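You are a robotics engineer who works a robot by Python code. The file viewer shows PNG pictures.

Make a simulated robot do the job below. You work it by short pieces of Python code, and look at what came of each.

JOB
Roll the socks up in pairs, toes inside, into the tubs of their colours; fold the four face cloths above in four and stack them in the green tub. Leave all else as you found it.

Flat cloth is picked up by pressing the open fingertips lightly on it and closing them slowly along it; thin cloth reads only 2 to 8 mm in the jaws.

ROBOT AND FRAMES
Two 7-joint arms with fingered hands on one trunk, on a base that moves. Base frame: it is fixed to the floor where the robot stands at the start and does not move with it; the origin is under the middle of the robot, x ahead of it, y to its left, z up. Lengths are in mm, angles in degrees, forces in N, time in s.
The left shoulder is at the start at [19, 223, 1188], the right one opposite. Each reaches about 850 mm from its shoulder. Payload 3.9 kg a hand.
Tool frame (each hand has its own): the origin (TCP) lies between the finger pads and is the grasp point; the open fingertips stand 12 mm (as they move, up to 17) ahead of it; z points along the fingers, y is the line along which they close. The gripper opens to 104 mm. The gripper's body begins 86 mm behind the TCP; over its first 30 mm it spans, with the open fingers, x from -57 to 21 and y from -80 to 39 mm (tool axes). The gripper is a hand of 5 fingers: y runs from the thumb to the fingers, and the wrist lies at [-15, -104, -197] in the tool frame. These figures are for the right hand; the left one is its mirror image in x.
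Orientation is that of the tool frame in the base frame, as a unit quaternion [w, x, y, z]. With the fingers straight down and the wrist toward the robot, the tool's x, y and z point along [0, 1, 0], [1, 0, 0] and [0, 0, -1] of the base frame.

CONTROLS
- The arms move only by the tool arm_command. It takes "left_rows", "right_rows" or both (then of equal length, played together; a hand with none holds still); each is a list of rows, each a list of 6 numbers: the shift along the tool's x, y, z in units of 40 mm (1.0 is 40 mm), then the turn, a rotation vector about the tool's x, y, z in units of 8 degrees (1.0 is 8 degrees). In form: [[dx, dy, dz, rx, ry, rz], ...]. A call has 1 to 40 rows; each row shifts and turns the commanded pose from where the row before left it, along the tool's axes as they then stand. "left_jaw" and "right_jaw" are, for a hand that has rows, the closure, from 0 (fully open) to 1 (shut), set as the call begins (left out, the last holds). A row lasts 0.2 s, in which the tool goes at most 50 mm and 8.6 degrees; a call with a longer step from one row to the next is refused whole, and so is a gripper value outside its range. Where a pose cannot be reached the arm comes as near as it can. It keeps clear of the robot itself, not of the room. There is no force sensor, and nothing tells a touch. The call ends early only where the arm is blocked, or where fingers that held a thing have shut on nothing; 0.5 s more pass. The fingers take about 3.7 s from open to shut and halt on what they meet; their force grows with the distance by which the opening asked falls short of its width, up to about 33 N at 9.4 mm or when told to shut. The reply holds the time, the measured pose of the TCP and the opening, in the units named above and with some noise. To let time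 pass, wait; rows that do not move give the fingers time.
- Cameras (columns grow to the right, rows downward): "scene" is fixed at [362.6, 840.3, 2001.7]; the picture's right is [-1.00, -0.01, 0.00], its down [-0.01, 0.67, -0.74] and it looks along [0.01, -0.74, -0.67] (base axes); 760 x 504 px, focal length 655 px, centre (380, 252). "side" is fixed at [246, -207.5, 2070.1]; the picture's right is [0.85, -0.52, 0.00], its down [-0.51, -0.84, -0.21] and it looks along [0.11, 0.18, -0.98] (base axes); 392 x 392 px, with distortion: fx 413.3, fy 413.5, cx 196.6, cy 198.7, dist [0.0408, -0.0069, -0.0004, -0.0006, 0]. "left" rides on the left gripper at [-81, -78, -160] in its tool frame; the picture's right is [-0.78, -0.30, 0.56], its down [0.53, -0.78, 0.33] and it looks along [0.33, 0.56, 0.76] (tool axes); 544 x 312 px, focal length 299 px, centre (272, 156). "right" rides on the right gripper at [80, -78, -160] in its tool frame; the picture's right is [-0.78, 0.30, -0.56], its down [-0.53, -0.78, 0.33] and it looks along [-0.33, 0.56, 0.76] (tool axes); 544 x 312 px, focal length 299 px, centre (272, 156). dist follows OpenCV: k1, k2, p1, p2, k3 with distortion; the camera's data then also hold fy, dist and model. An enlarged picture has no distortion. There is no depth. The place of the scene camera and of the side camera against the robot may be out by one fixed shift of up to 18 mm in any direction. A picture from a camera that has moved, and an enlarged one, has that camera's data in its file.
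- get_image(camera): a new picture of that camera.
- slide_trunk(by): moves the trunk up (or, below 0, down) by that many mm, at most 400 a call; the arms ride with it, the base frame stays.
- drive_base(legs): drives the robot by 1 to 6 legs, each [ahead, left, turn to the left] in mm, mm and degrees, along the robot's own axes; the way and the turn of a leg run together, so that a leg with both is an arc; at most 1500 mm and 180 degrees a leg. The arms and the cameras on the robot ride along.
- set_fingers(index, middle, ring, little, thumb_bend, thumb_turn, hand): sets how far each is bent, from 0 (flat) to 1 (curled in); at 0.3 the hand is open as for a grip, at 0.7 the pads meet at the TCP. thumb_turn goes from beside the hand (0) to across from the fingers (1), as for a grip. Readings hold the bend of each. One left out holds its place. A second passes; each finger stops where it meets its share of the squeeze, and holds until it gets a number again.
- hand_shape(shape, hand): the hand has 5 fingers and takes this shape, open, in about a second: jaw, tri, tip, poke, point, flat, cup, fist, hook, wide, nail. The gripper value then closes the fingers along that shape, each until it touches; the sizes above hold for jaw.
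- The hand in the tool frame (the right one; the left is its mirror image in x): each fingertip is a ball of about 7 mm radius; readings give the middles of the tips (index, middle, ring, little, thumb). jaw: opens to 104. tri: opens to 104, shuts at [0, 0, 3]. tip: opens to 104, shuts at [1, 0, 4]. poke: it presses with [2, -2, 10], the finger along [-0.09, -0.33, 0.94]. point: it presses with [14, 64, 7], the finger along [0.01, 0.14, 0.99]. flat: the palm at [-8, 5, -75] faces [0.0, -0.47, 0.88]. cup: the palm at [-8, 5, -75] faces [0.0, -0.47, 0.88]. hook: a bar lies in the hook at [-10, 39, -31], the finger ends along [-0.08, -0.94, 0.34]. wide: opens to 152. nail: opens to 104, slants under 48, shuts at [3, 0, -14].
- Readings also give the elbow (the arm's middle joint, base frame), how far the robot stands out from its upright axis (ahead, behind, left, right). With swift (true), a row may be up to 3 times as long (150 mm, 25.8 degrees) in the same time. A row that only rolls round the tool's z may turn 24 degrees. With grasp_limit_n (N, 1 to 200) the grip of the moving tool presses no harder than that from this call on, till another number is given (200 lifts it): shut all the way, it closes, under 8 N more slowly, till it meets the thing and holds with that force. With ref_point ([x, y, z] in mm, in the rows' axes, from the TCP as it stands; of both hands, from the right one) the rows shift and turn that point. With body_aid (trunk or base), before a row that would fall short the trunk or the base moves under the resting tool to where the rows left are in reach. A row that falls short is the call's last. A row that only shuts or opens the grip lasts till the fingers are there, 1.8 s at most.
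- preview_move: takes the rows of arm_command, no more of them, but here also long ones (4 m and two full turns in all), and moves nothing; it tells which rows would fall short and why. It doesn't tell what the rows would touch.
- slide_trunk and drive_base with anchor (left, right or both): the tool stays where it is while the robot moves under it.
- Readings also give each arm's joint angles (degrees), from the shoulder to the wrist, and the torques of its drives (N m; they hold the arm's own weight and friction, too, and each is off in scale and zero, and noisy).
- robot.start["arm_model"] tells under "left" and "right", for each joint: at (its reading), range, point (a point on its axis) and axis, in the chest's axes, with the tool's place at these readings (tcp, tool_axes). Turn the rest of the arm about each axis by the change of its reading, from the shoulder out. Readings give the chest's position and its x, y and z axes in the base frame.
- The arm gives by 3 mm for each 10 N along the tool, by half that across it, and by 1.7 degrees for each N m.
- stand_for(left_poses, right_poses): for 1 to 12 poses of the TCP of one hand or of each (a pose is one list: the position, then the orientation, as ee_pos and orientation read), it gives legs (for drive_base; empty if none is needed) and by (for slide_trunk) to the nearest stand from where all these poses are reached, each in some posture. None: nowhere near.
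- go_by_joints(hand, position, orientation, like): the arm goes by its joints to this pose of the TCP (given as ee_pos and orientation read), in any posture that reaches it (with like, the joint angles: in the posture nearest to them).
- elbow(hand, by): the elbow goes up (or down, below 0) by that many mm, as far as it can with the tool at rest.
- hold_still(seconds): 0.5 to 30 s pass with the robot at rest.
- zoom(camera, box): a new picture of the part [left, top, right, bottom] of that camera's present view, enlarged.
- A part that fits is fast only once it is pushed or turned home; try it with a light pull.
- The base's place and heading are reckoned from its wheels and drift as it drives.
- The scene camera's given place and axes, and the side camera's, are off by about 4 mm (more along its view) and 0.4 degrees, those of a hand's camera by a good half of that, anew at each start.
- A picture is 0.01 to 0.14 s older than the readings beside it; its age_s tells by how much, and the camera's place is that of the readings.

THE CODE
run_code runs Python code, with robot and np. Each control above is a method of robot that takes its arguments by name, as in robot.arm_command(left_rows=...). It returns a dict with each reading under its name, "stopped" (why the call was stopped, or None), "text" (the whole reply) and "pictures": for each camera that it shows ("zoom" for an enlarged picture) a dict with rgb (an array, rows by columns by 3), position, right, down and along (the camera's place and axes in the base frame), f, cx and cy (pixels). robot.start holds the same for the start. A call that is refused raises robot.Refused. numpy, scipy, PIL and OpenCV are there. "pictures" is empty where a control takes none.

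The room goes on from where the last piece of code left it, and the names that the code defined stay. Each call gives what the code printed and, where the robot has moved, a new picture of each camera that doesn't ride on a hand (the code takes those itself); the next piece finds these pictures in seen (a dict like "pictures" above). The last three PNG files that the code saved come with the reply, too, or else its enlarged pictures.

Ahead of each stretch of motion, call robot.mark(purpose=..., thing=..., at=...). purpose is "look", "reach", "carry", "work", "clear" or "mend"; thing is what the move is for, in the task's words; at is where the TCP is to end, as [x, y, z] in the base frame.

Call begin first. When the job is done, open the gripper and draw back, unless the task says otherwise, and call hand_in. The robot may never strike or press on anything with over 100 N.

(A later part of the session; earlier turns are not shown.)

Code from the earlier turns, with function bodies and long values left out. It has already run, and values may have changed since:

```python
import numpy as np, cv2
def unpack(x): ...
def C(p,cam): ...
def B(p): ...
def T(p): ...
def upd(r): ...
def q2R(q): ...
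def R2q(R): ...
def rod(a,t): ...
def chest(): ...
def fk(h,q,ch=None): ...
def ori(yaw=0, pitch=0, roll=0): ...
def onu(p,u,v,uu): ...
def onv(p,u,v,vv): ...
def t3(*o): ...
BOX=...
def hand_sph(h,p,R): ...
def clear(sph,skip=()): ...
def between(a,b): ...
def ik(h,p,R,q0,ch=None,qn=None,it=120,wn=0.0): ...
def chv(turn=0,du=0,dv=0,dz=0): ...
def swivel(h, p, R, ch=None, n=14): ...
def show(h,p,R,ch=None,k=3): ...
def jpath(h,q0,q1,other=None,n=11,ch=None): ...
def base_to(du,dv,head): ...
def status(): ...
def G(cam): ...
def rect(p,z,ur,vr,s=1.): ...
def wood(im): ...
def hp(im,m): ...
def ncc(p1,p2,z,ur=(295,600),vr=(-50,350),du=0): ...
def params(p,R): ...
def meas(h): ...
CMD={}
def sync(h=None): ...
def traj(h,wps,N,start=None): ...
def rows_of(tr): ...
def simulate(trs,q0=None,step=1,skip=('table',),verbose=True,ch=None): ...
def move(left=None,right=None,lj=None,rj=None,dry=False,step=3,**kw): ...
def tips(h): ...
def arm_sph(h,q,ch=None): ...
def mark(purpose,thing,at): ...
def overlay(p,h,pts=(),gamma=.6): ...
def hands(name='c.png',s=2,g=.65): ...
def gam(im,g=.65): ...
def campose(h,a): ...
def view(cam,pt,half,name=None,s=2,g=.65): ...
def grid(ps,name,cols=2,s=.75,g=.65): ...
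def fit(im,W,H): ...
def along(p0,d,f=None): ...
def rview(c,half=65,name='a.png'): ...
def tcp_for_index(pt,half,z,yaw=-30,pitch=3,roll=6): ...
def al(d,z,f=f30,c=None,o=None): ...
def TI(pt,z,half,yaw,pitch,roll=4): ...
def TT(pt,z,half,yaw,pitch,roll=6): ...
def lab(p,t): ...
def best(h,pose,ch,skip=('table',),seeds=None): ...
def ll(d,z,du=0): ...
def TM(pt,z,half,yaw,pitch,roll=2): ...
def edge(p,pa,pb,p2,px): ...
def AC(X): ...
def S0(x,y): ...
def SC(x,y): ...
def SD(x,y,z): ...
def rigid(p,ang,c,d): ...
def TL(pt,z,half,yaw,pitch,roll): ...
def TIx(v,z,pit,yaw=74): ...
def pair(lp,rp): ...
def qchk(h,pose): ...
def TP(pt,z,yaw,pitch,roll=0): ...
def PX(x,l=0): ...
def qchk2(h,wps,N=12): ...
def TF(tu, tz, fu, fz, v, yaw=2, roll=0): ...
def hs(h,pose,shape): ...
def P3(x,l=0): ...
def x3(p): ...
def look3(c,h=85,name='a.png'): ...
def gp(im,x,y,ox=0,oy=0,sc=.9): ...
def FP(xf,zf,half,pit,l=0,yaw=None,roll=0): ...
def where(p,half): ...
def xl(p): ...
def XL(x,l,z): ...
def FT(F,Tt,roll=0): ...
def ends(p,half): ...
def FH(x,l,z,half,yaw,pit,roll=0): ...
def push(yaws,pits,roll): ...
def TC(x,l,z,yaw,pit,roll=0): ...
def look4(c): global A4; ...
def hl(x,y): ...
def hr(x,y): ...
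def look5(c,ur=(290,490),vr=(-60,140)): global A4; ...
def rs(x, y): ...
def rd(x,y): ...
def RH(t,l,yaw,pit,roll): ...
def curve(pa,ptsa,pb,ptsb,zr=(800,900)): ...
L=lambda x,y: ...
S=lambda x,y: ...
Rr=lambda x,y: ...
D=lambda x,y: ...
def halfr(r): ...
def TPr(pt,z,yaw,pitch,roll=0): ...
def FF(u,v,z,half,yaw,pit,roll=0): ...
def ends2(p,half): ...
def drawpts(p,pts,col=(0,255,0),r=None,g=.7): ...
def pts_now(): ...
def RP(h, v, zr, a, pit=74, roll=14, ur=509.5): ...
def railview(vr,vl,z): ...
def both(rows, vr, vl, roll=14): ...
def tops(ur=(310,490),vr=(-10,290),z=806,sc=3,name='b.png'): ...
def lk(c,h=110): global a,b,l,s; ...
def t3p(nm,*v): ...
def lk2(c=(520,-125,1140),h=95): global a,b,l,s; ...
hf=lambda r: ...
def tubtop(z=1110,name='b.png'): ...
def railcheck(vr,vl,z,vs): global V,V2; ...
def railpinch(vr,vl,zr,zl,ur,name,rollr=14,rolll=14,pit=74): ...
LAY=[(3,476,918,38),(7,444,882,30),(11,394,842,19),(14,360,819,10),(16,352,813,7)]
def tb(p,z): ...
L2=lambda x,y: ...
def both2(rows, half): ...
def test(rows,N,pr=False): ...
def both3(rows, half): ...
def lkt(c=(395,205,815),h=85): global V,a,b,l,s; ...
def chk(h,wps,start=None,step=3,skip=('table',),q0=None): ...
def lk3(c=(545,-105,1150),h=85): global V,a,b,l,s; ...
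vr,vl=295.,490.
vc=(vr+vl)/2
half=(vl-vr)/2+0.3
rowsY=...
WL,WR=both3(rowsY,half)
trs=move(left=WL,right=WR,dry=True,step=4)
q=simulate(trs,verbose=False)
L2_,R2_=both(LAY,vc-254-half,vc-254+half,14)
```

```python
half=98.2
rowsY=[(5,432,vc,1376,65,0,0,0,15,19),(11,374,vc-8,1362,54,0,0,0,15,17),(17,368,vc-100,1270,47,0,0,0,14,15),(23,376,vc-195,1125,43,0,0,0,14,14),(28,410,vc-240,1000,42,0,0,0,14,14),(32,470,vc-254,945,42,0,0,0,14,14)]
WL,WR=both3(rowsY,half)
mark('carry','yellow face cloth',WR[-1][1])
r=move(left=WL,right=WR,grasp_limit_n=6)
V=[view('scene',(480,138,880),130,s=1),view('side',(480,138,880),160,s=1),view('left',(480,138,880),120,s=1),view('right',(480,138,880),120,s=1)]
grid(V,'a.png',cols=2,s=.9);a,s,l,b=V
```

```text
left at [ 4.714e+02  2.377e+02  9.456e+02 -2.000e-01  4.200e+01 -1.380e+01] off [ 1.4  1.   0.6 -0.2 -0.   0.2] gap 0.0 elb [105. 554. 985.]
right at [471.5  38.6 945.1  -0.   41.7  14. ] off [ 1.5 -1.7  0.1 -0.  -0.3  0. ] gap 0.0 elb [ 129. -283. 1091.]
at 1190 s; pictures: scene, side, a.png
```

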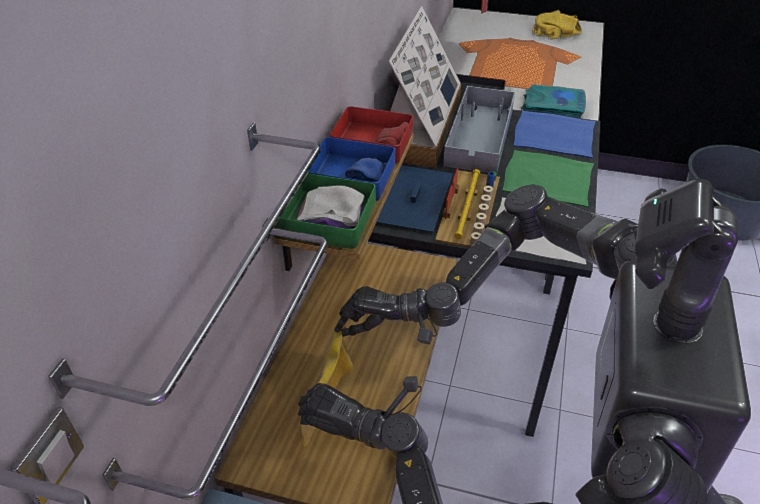

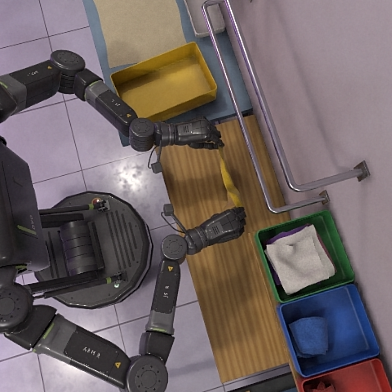

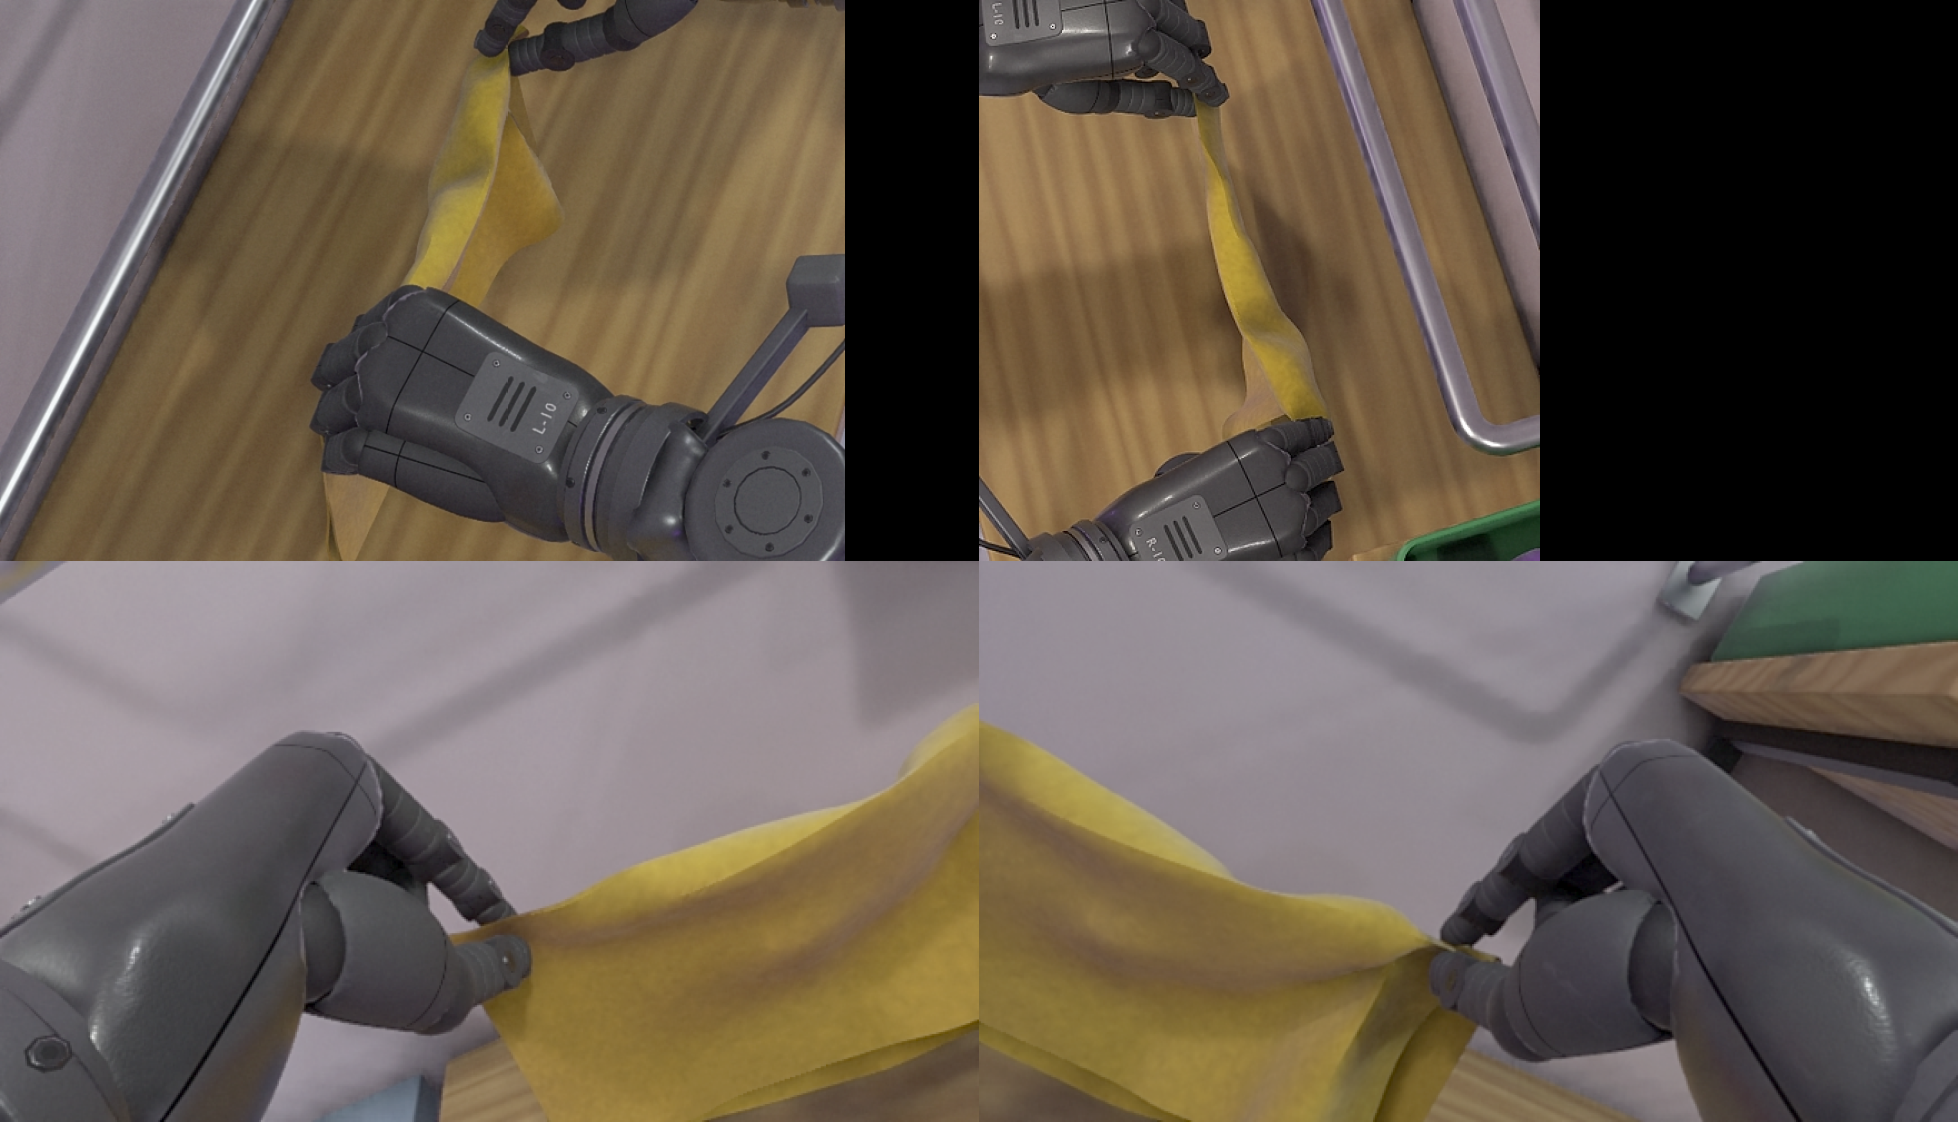

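```python
t3p('R front corner',S(563,215),D(1226,422))
print(np.round(onv(*S(345,560),258)))
V=[view('scene',(470,50,860),70,s=1),view('side',(470,50,860),70,s=1),view('scene',(475,240,850),80,s=1),view('right',(470,80,850),70,s=1)]
grid(V,'a.png',cols=2,s=.9);a,s,l,b=V
vr2,vl2=vc-254-half,vc-254+half
WL,WR=both(LAY,vr2,vl2,14)
trs=move(left=WL,right=WR,dry=True,step=8)
```

```text
R front corner [436.  70. 864.] [2.0, 2.0]
[478. 258. 835.]
max step 16.9 3.3
 0 l [ 44  33 -62 107 -18 -53  82] e0 [(62, 'tray', 'fore'), (112, 'ltable', 'elb')] | r [ 68  47 -92 109 -20 -53 109] e0 [(59, 'shelf', 'kn'), (74, 'bracket', 'kn')] | (67, 'cam', 'cam')
 8 l [ 42  34 -65 107  -7 -56  80] e0 [(47, 'tray', 'fore'), (109, 'ltable', 'fore')] | r [ 67  47 -96 109  -7 -52 106] e0 [(127, 'shelf', 'palm'), (136, 'bracket', 'kn')] | (67, 'cam', 'cam')
16 l [ 40  36 -67 112  12 -66  77] e0 [(52, 'tray', 'fore'), (72, 'ltable', 'kn')] | r [  68   48 -101  114   14  -54  100] e0 [(179, 'shelf', 'heel'), (197, 'tubs', 'heel')] | (67, 'cam', 'cam')
every row is in reach
left fingertips at the last pose, as now bent (base frame): [[409.0, 132.0, 810.0], [400.0, 160.0, 867.0], [404.0, 177.0, 869.0], [405.0, 190.0, 871.0], [396.0, 137.0, 809.0]]
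right fingertips at the last pose, as now bent (base frame): [[357.0, -56.0, 810.0], [336.0, -75.0, 868.0], [328.0, -92.0, 871.0], [325.0, -104.0, 872.0], [343.0, -53.0, 810.0]]
at 1190 s; pictures: scene, side, a.png
```

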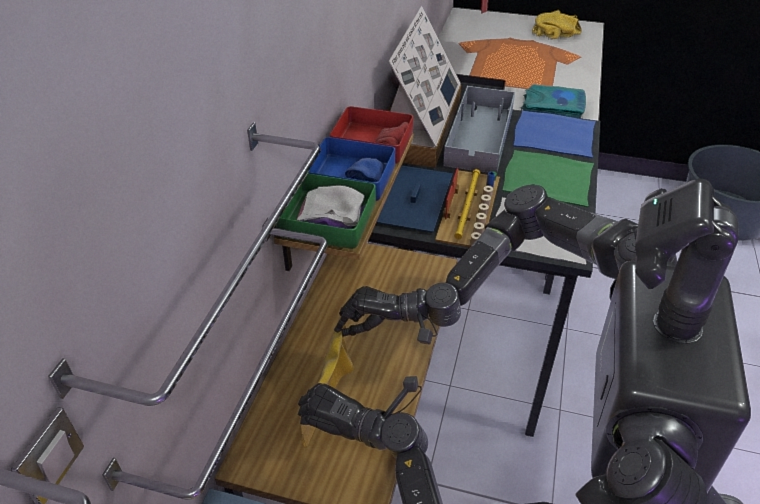

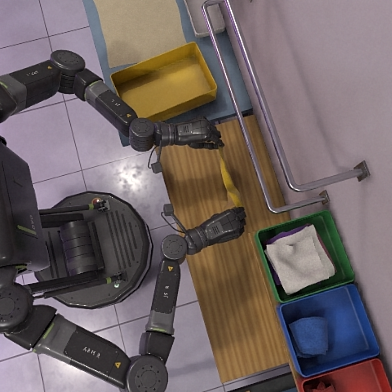

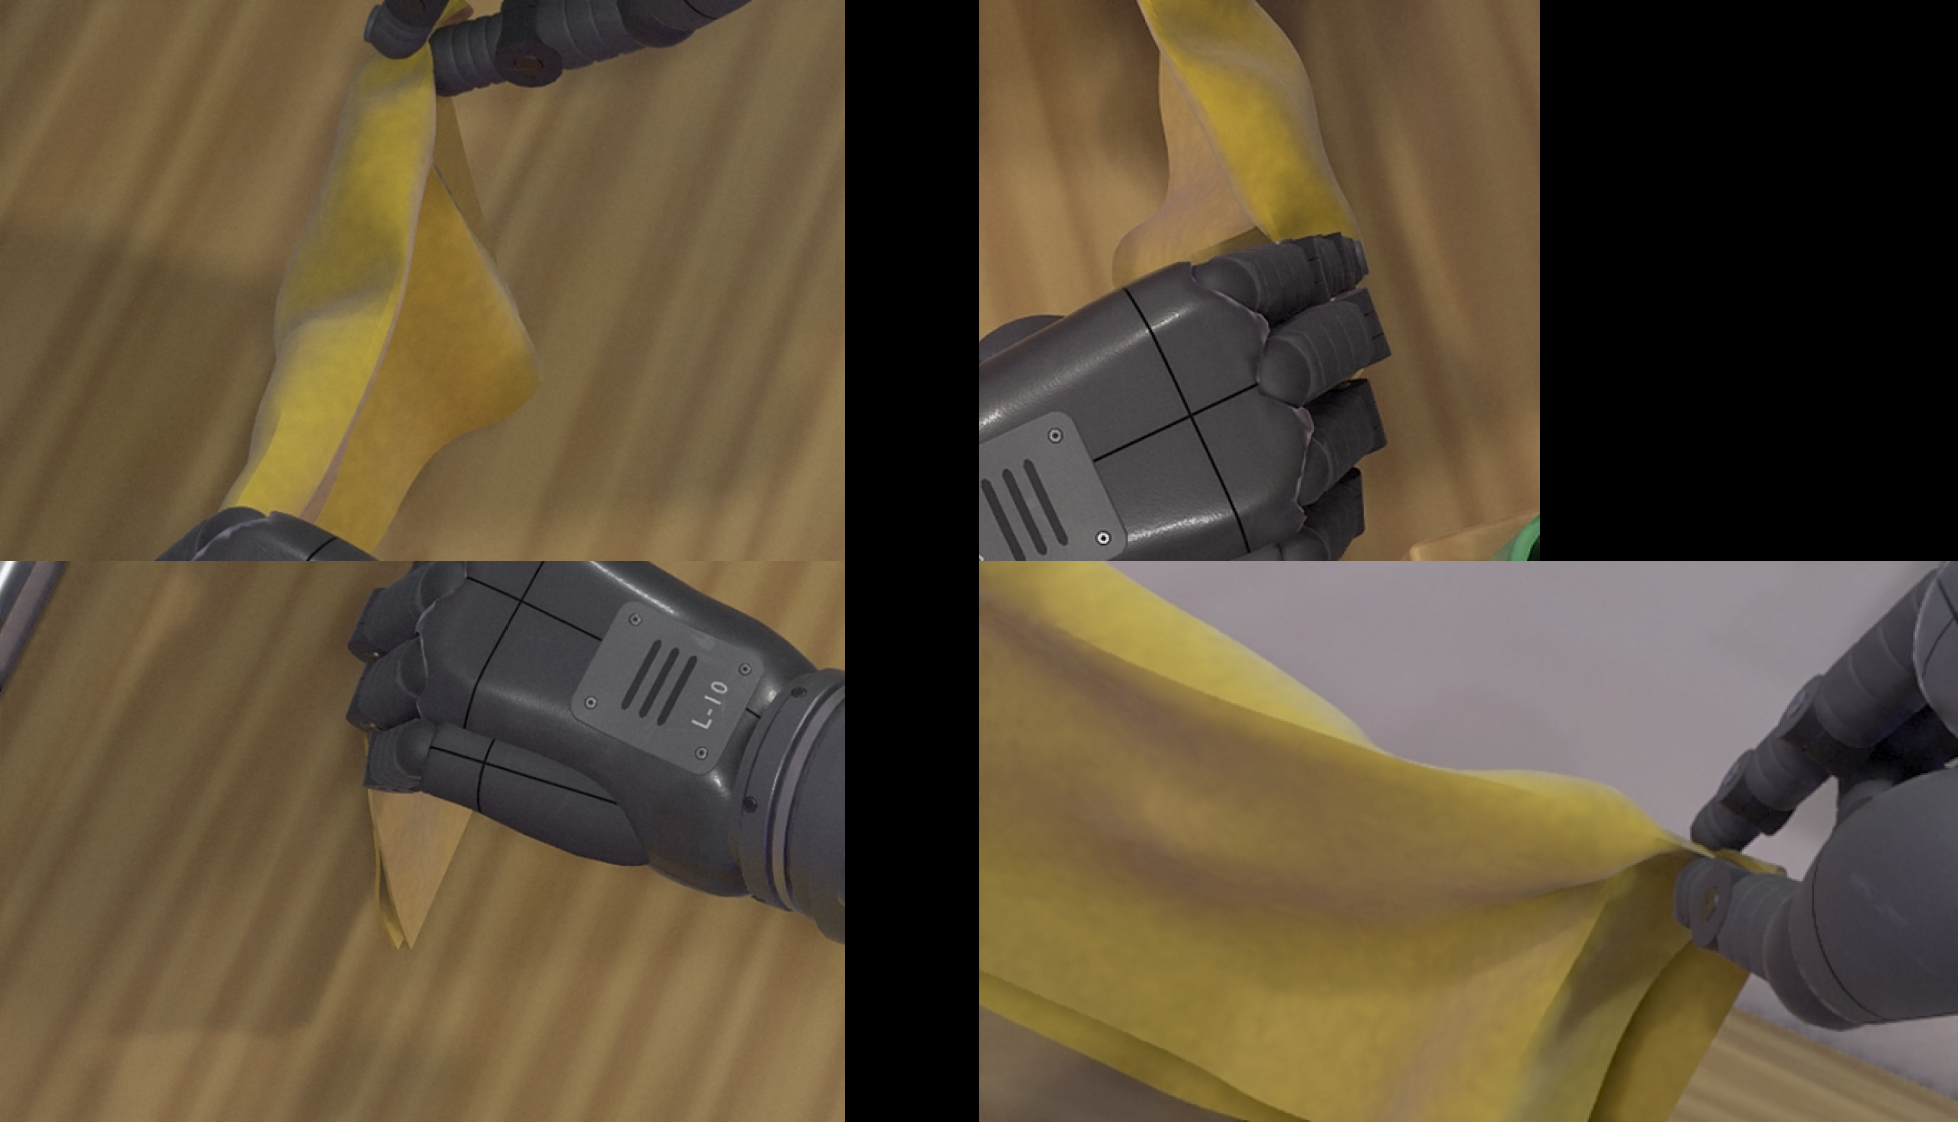

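```python
mark('work','yellow face cloth',WR[-1][1])
r=move(left=WL,right=WR)
tops(ur=(310,490),vr=(-10,290),z=806)
V=[view('scene',(400,138,810),120,s=1),view('side',(400,138,810),150,s=1),view('left',(400,138,810),120,s=1),view('right',(400,138,810),120,s=1)]
grid(V,'a.png',cols=2,s=.9);a,s,l,b=V
```

```text
left at [ 3.534e+02  2.379e+02  8.150e+02  1.000e-01  6.900e+00 -1.390e+01] off [ 1.4  1.2  2.   0.1 -0.1  0.1] gap 0.0 elb [ 87. 569. 981.]
right at [ 3.529e+02  3.880e+01  8.148e+02 -1.000e-01  6.700e+00  1.390e+01] off [ 0.9 -1.5  1.8 -0.1 -0.3 -0.1] gap 0.0 elb [ 124. -289. 1093.]
at 1194 s; pictures: scene, side, b.png, a.png
```

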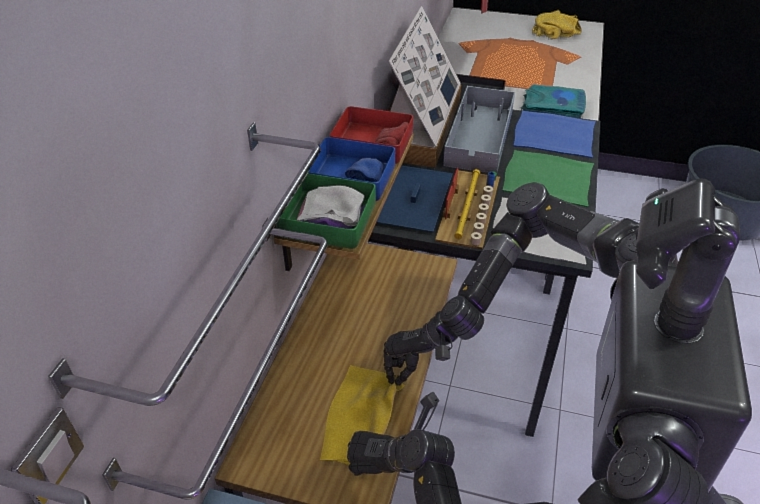

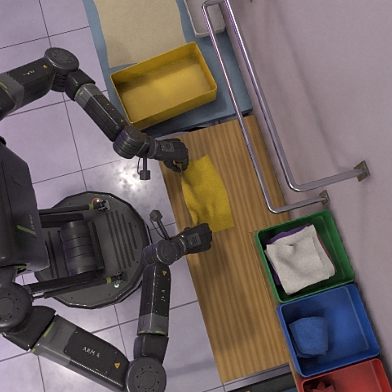

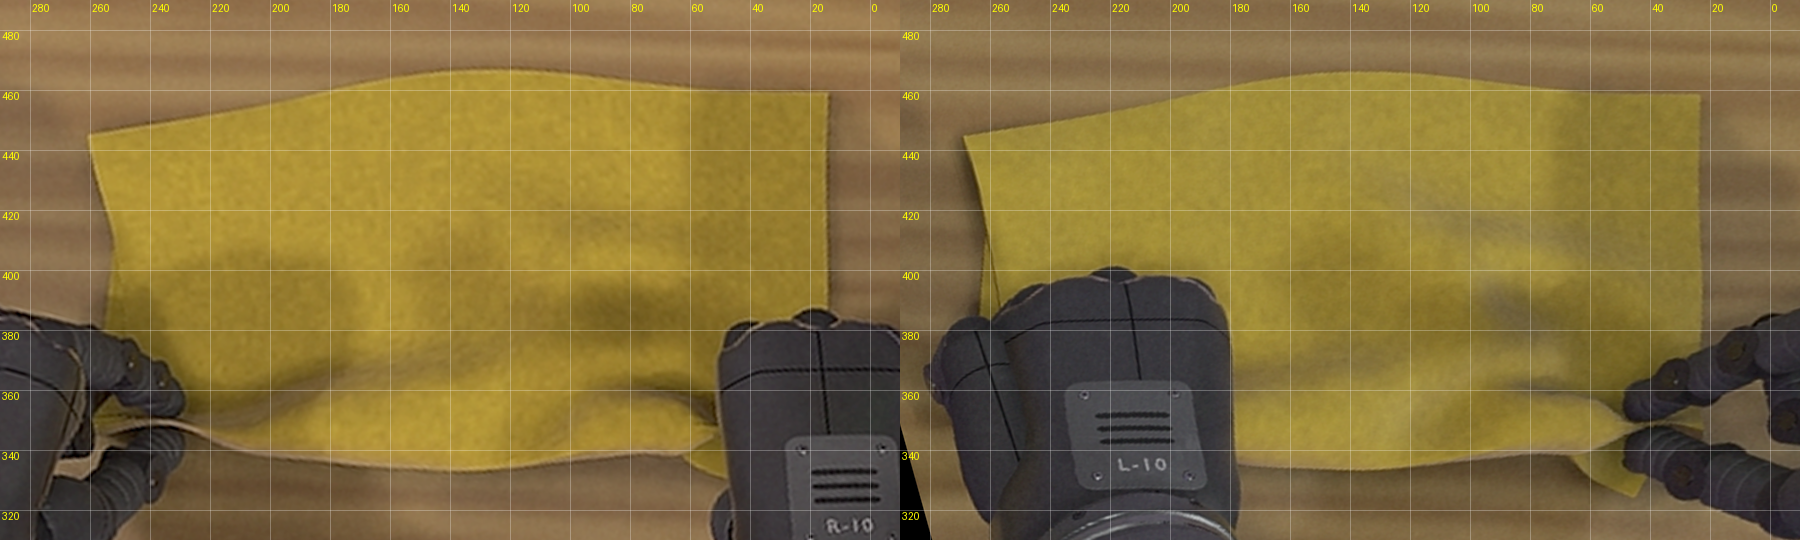

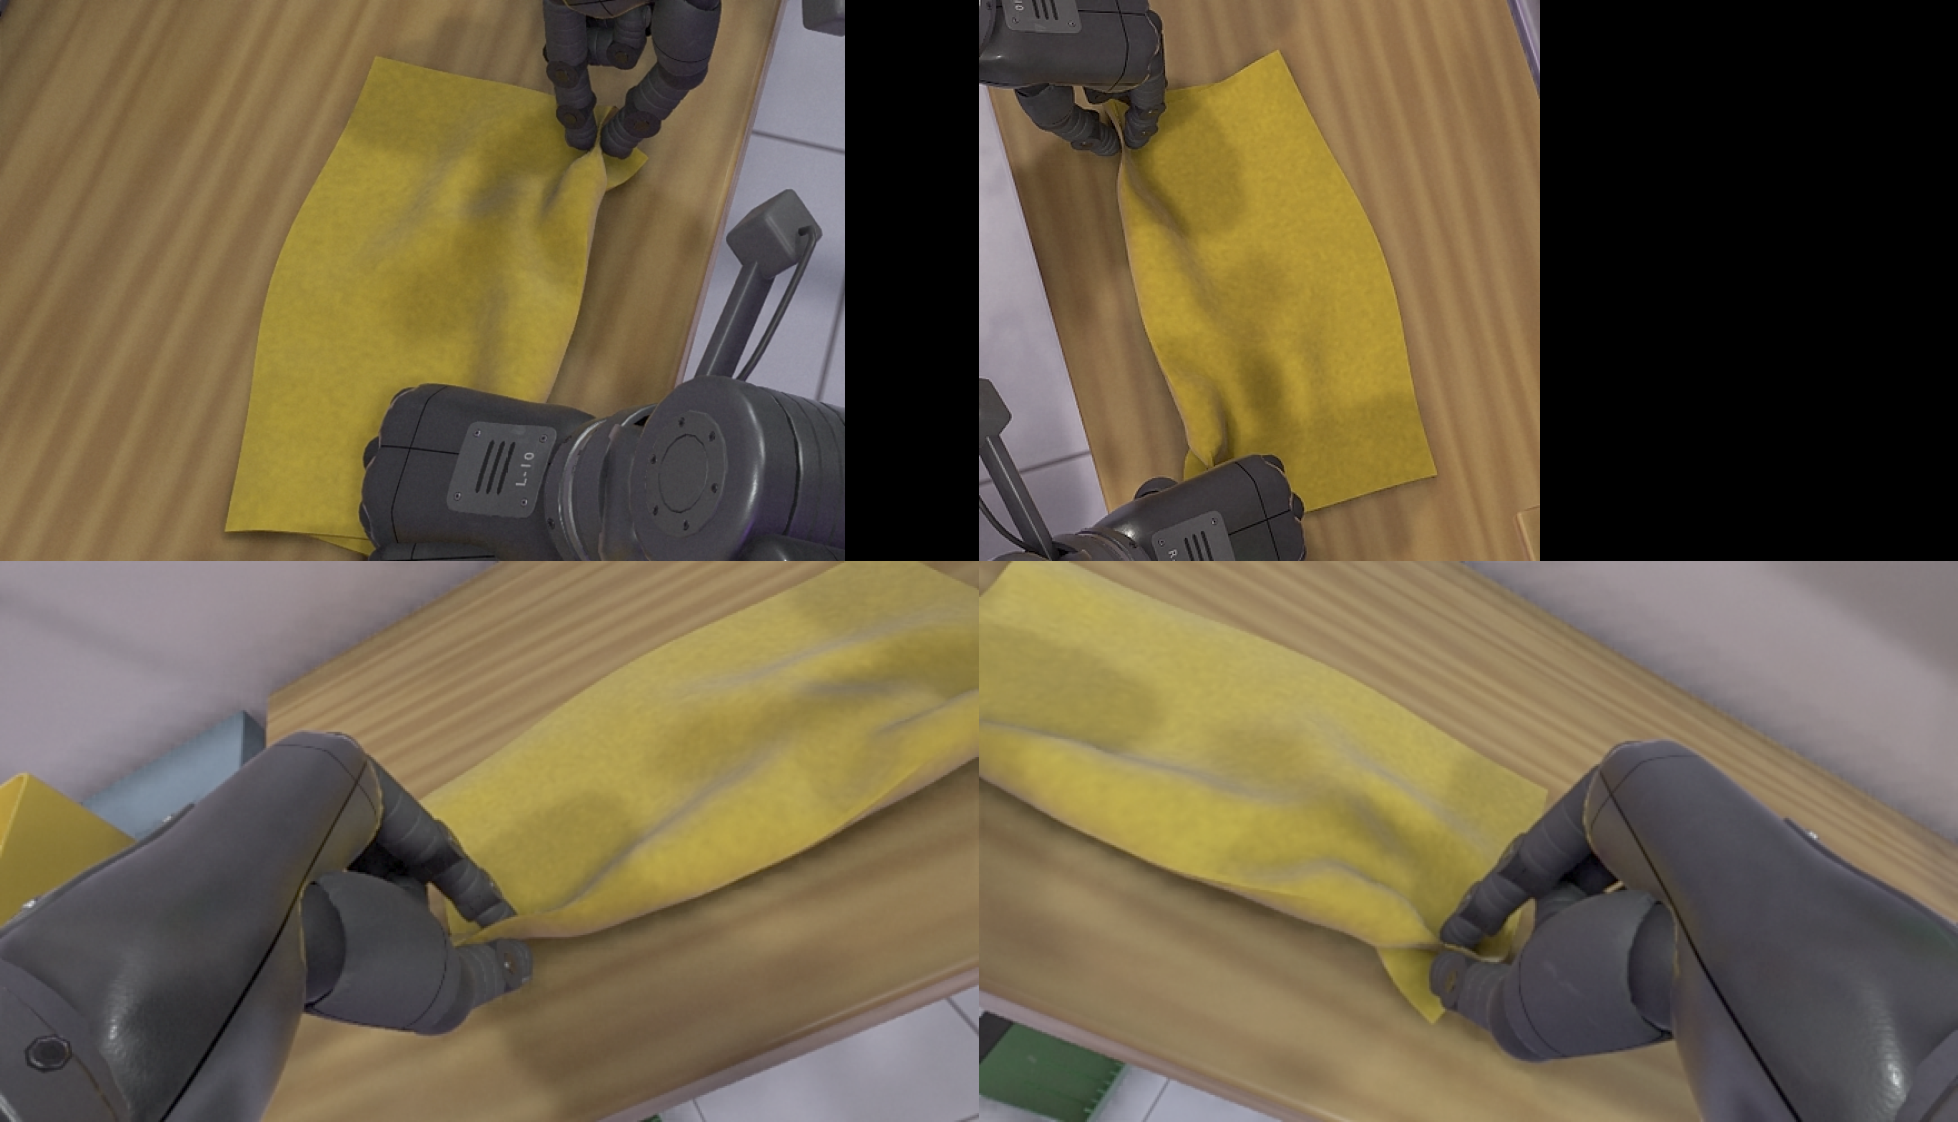

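```python
UP=[(3,354,835,7),(7,356,890,3),(11,348,950,-4)]
LAY2=[(3,352,930,-6),(7,384,892,-9),(11,432,848,-10),(14,464,822,-9),(17,472,813.5,-7)]
WL,WR=both(UP,vr2,vl2,14)
trs=move(left=WL,right=WR,dry=True,step=4)
q=simulate(trs,verbose=False)
L2_,R2_=both(LAY2,vr2,vl2,14)
simulate({'left':traj('left',L2_,17,start=WL[-1][1]),'right':traj('right',R2_,17,start=WR[-1][1])},q0=q,step=4);
```

```text
max step 19.9 2.3
 0 l [ 40  36 -67 112  12 -66  77] e0 [(52, 'tray', 'fore'), (72, 'ltable', 'kn')] | r [  68   48 -101  114   14  -54  100] e0 [(179, 'shelf', 'heel'), (197, 'tubs', 'heel')] | (67, 'cam', 'cam')
 4 l [ 44  37 -66 115  17 -70  75] e0 [(75, 'tray', 'fore'), (90, 'ltable', 'lit')] | r [  72   49 -100  117   20  -56   97] e0 [(155, 'shelf', 'heel'), (172, 'tubs', 'heel')] | (67, 'cam', 'cam')
 8 l [ 52  36 -61 118  31 -80  72] e0 [(96, 'tray', 'elb'), (127, 'ltable', 'lit')] | r [ 82  50 -98 120  40 -59  89] e0 [(114, 'shelf', 'palm'), (128, 'tubs', 'heel')] | (67, 'cam', 'cam')
11 l [ 58  35 -58 118  42 -88  71] e0 [(102, 'tray', 'elb'), (152, 'ltable', 'elb')] | r [ 89  50 -96 120  55 -63  84] e0 [(86, 'shelf', 'kn'), (104, 'tubs', 'kn')] | (67, 'cam', 'cam')
every row is in reach
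left fingertips at the last pose, as now bent (base frame): [[405.0, 134.0, 946.0], [406.0, 158.0, 1005.0], [410.0, 176.0, 1007.0], [412.0, 188.0, 1009.0], [390.0, 139.0, 947.0]]
right fingertips at the last pose, as now bent (base frame): [[352.0, -54.0, 947.0], [342.0, -76.0, 1006.0], [336.0, -93.0, 1009.0], [332.0, -106.0, 1010.0], [338.0, -52.0, 948.0]]
 0 l [ 58  35 -58 118  42 -88  71] e0 [(102, 'tray', 'elb'), (152, 'ltable', 'elb')] | r [ 89  50 -96 120  55 -63  84] e0 [(86, 'shelf', 'kn'), (104, 'tubs', 'kn')] | (67, 'cam', 'cam')
 4 l [ 56  34 -59 113  43 -85  69] e0 [(97, 'tray', 'elb'), (133, 'ltable', 'lit')] | r [ 87  49 -97 115  56 -60  82] e0 [(93, 'shelf', 'heel'), (104, 'tubs', 'heel')] | (67, 'cam', 'cam')
 8 l [ 55  31 -60 100  43 -78  63] e0 [(85, 'tray', 'kn'), (102, 'ltable', 'lit')] | r [ 84  44 -98 102  59 -55  75] e0 [(71, 'shelf', 'heel'), (85, 'tubs', 'flange')] | (67, 'cam', 'cam')
12 l [ 56  25 -61  84  43 -69  56] e0 [(74, 'tray', 'fore'), (81, 'ltable', 'lit')] | r [ 80  37 -99  86  62 -48  67] e0 [(39, 'shelf', 'wrist'), (54, 'tubs', 'wrist')] | (67, 'cam', 'cam')
16 l [ 55  23 -62  76  41 -63  53] e0 [(65, 'tray', 'fore'), (71, 'ltable', 'kn')] | r [ 77  33 -99  79  61 -43  65] e0 [(40, 'shelf', 'wrist'), (59, 'tubs', 'wrist')] | (67, 'cam', 'cam')
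17 l [ 55  23 -62  76  41 -63  53] e0 [(64, 'tray', 'fore'), (71, 'ltable', 'kn')] | r [ 77  33 -99  78  60 -43  65] e0 [(42, 'shelf', 'wrist'), (61, 'tubs', 'wrist')] | (67, 'cam', 'cam')
at 1194 s; pictures: scene, side
```

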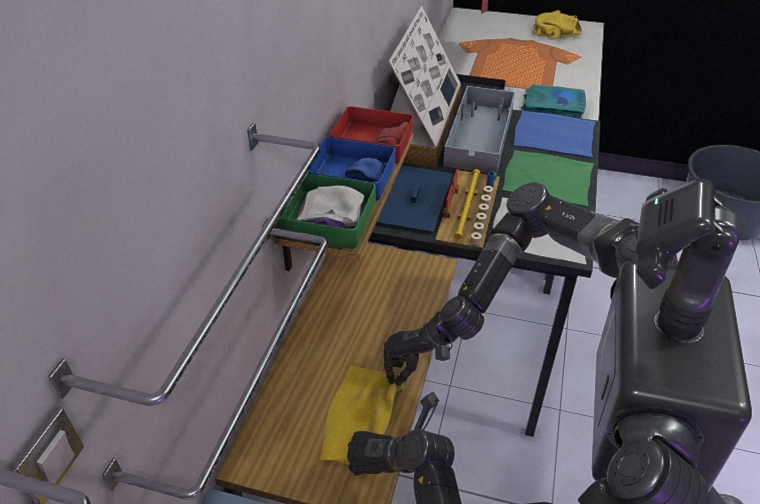

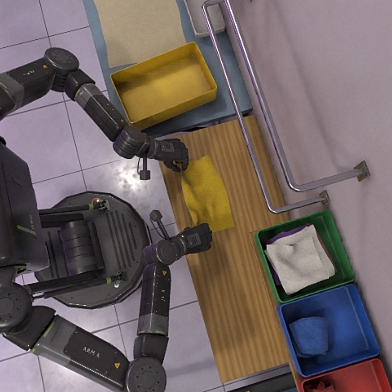

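```python
UP=[(3,354,835,7,1),(7,354,890,3,9),(11,342,950,-4,18)]
WL,WR=both(UP,vr2,vl2,14)
mark('mend','yellow face cloth',WR[-1][1])
r=move(left=WL,right=WR)
V=[view('scene',(342,156,880),130,s=1),view('side',(342,156,880),160,s=1),view('left',(342,156,870),120,s=1),view('right',(342,156,870),120,s=1)]
grid(V,'a.png',cols=2,s=.9);a,s,l,b=V
```

```text
left at [ 3.434e+02  2.560e+02  9.497e+02 -2.000e-01 -3.800e+00 -1.410e+01] off [ 1.4  1.3 -0.3 -0.2  0.2 -0.1] gap 0.0 elb [ 133.  580. 1045.]
right at [ 3.436e+02  5.720e+01  9.511e+02 -2.000e-01 -4.000e+00  1.380e+01] off [ 1.6 -1.1  1.1 -0.2  0.  -0.2] gap 0.0 elb [ 146. -287. 1177.]
at 1197 s; pictures: scene, side, a.png
```

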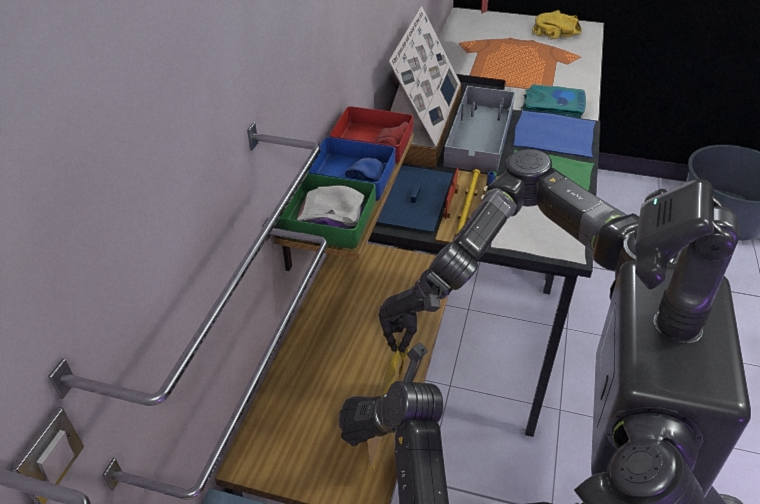

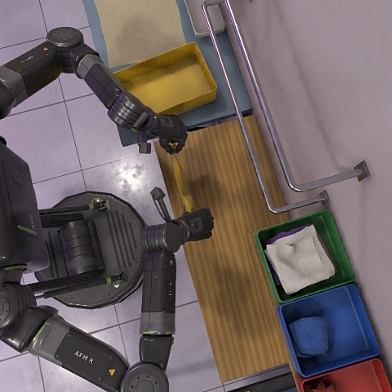

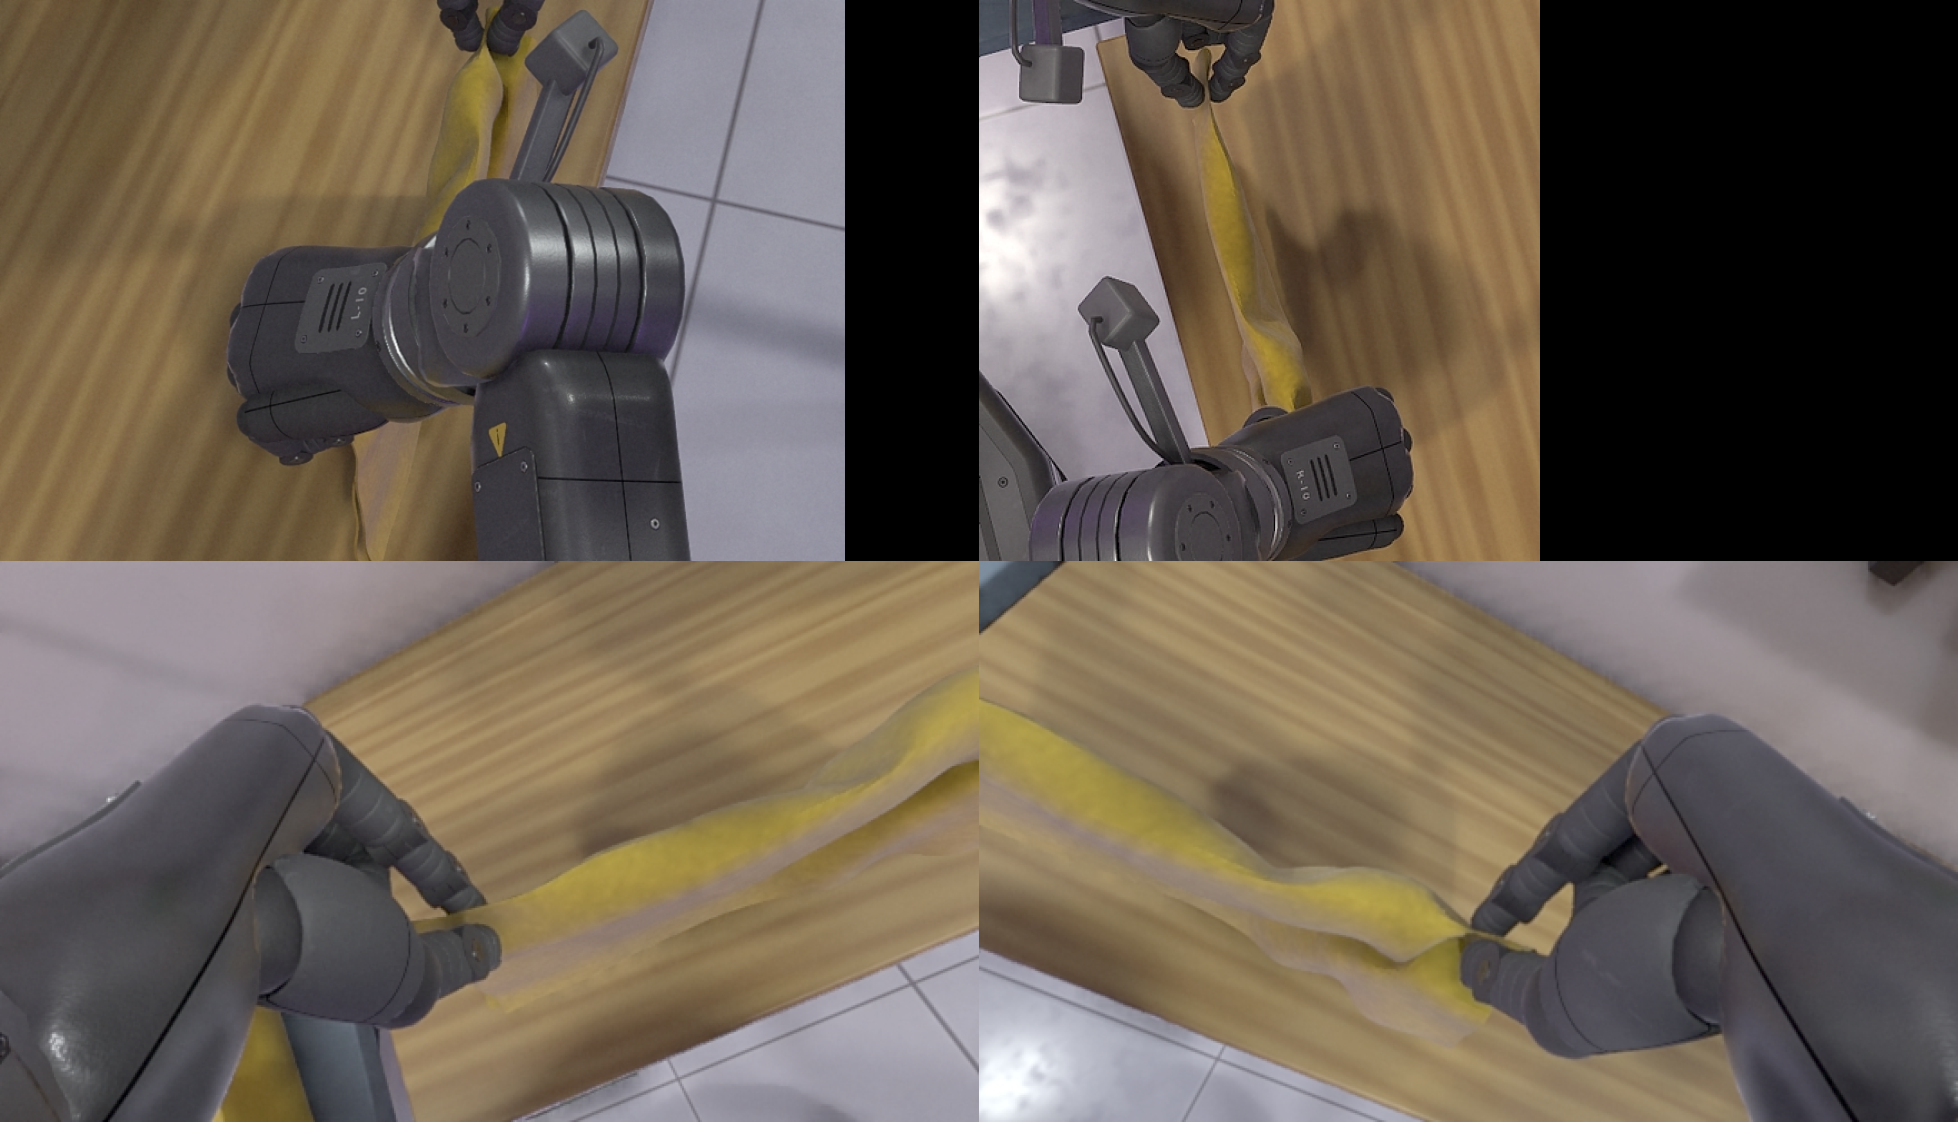

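```python
V=[view('scene',(335,70,890),60,s=1),view('side',(335,90,880),60,s=1),view('left',(335,90,870),60,s=1),view('right',(335,70,860),55,s=1)]
grid(V,'a.png',cols=2,s=.9,g=.9);a,s,l,b=V
LAY2=[(3,345,930,-6,20),(7,376,893,-9,20),(11,424,849,-10,20),(14,456,822,-9,20),(17,464,814.2,-7,20)]
WL,WR=both(LAY2,vr2,vl2,14)
trs=move(left=WL,right=WR,dry=True,step=4)
```

```text
max step 17.2 0.9
 0 l [ 57  38 -57 120  44 -87  71] e0 [(104, 'tray', 'lit'), (150, 'ltable', 'lit')] | r [ 89  48 -96 121  54 -65  87] e0 [(96, 'shelf', 'kn'), (114, 'tubs', 'kn')] | (67, 'cam', 'cam')
 4 l [ 55  38 -58 116  44 -84  69] e0 [(85, 'tray', 'lit'), (122, 'ltable', 'lit')] | r [ 87  46 -97 116  54 -63  85] e0 [(105, 'shelf', 'palm'), (118, 'tubs', 'heel')] | (67, 'cam', 'cam')
 8 l [ 55  34 -60 103  45 -78  63] e0 [(67, 'tray', 'kn'), (88, 'ltable', 'lit')] | r [ 84  41 -98 104  57 -57  79] e0 [(84, 'shelf', 'heel'), (98, 'tubs', 'flange')] | (67, 'cam', 'cam')
12 l [ 55  29 -61  87  45 -69  56] e0 [(57, 'tray', 'palm'), (62, 'ltable', 'lit')] | r [ 80  35 -99  88  60 -50  71] e0 [(53, 'shelf', 'wrist'), (67, 'tubs', 'wrist')] | (67, 'cam', 'cam')
16 l [ 55  26 -62  80  42 -63  53] e0 [(51, 'tray', 'palm'), (54, 'ltable', 'kn')] | r [ 77  32 -99  81  58 -45  69] e0 [(52, 'shelf', 'wrist'), (70, 'tubs', 'wrist')] | (67, 'cam', 'cam')
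17 l [ 54  26 -62  80  42 -63  53] e0 [(51, 'tray', 'palm'), (53, 'ltable', 'kn')] | r [ 77  32 -99  81  57 -45  70] e0 [(53, 'shelf', 'wrist'), (72, 'tubs', 'wrist')] | (67, 'cam', 'cam')
every row is in reach
left fingertips at the last pose, as now bent (base frame): [[522.0, 122.0, 810.0], [526.0, 146.0, 868.0], [531.0, 163.0, 871.0], [532.0, 176.0, 873.0], [508.0, 127.0, 812.0]]
right fingertips at the last pose, as now bent (base frame): [[469.0, -66.0, 810.0], [462.0, -89.0, 870.0], [456.0, -106.0, 873.0], [452.0, -118.0, 874.0], [455.0, -63.0, 813.0]]
at 1198 s; pictures: scene, side, a.png
```

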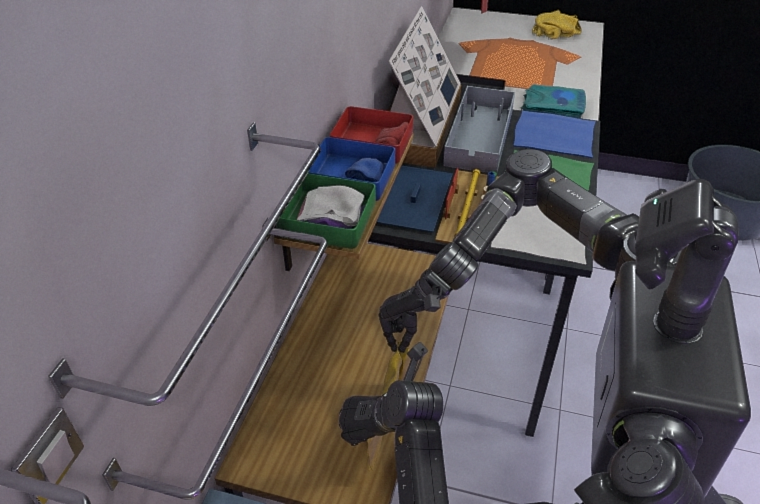

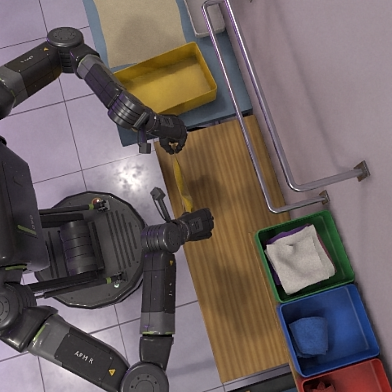

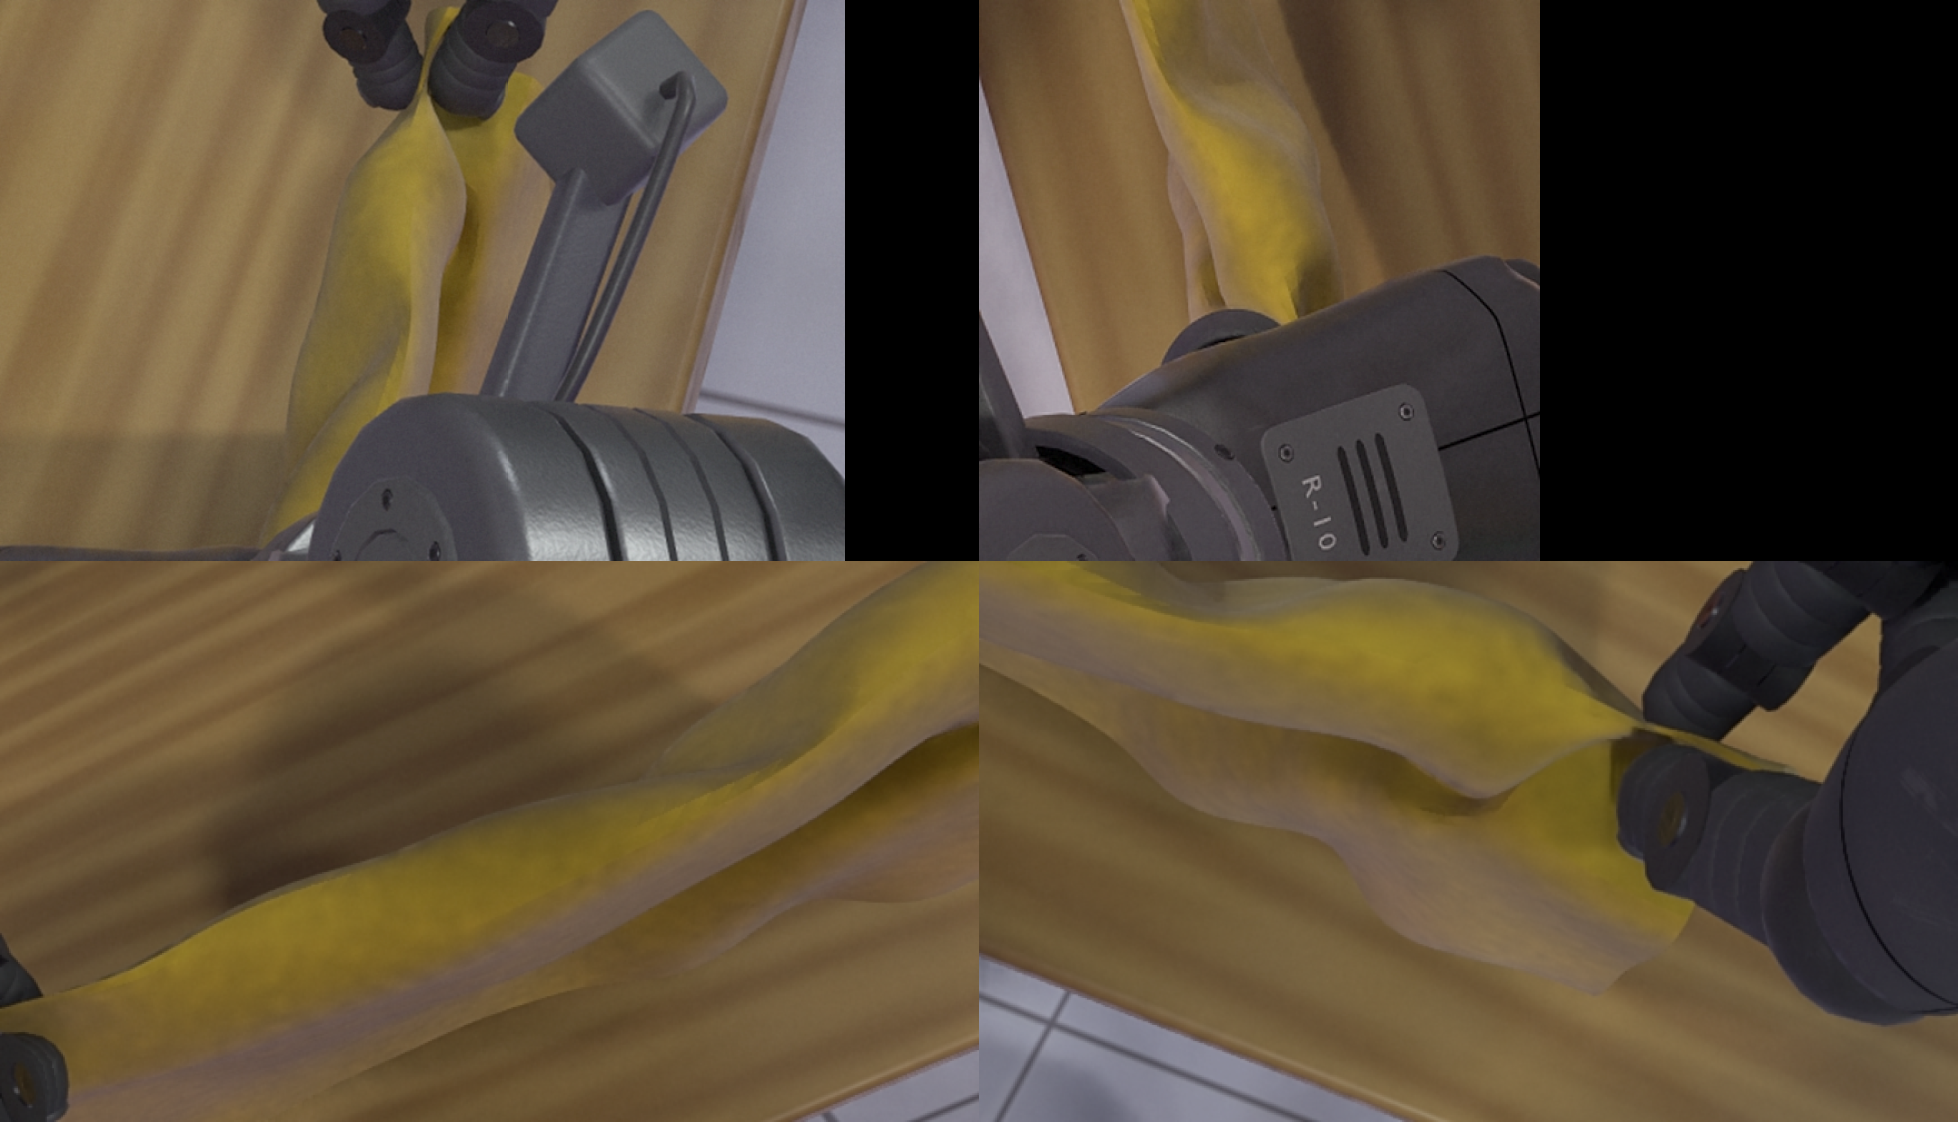

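```python
mark('work','yellow face cloth',WR[-1][1])
r=move(left=WL,right=WR)
tops(ur=(320,500),vr=(10,310),z=806)
V=[view('scene',(410,158,810),120,s=1),view('side',(410,158,810),150,s=1),view('left',(400,158,810),120,s=1),view('right',(400,158,810),120,s=1)]
grid(V,'a.png',cols=2,s=.9,g=.8);a,s,l,b=V
```

```text
left at [ 4.657e+02  2.575e+02  8.151e+02 -1.000e-01 -7.200e+00 -1.410e+01] off [ 1.7  0.8  0.9 -0.1 -0.2 -0.1] gap 0.0 elb [ 154.  518. 1015.]
right at [ 4.651e+02  5.900e+01  8.148e+02 -1.000e-01 -7.200e+00  1.410e+01] off [ 1.1 -1.3  0.6 -0.1 -0.2  0.1] gap 0.0 elb [ 188. -214. 1112.]
at 1202 s; pictures: scene, side, b.png, a.png
```

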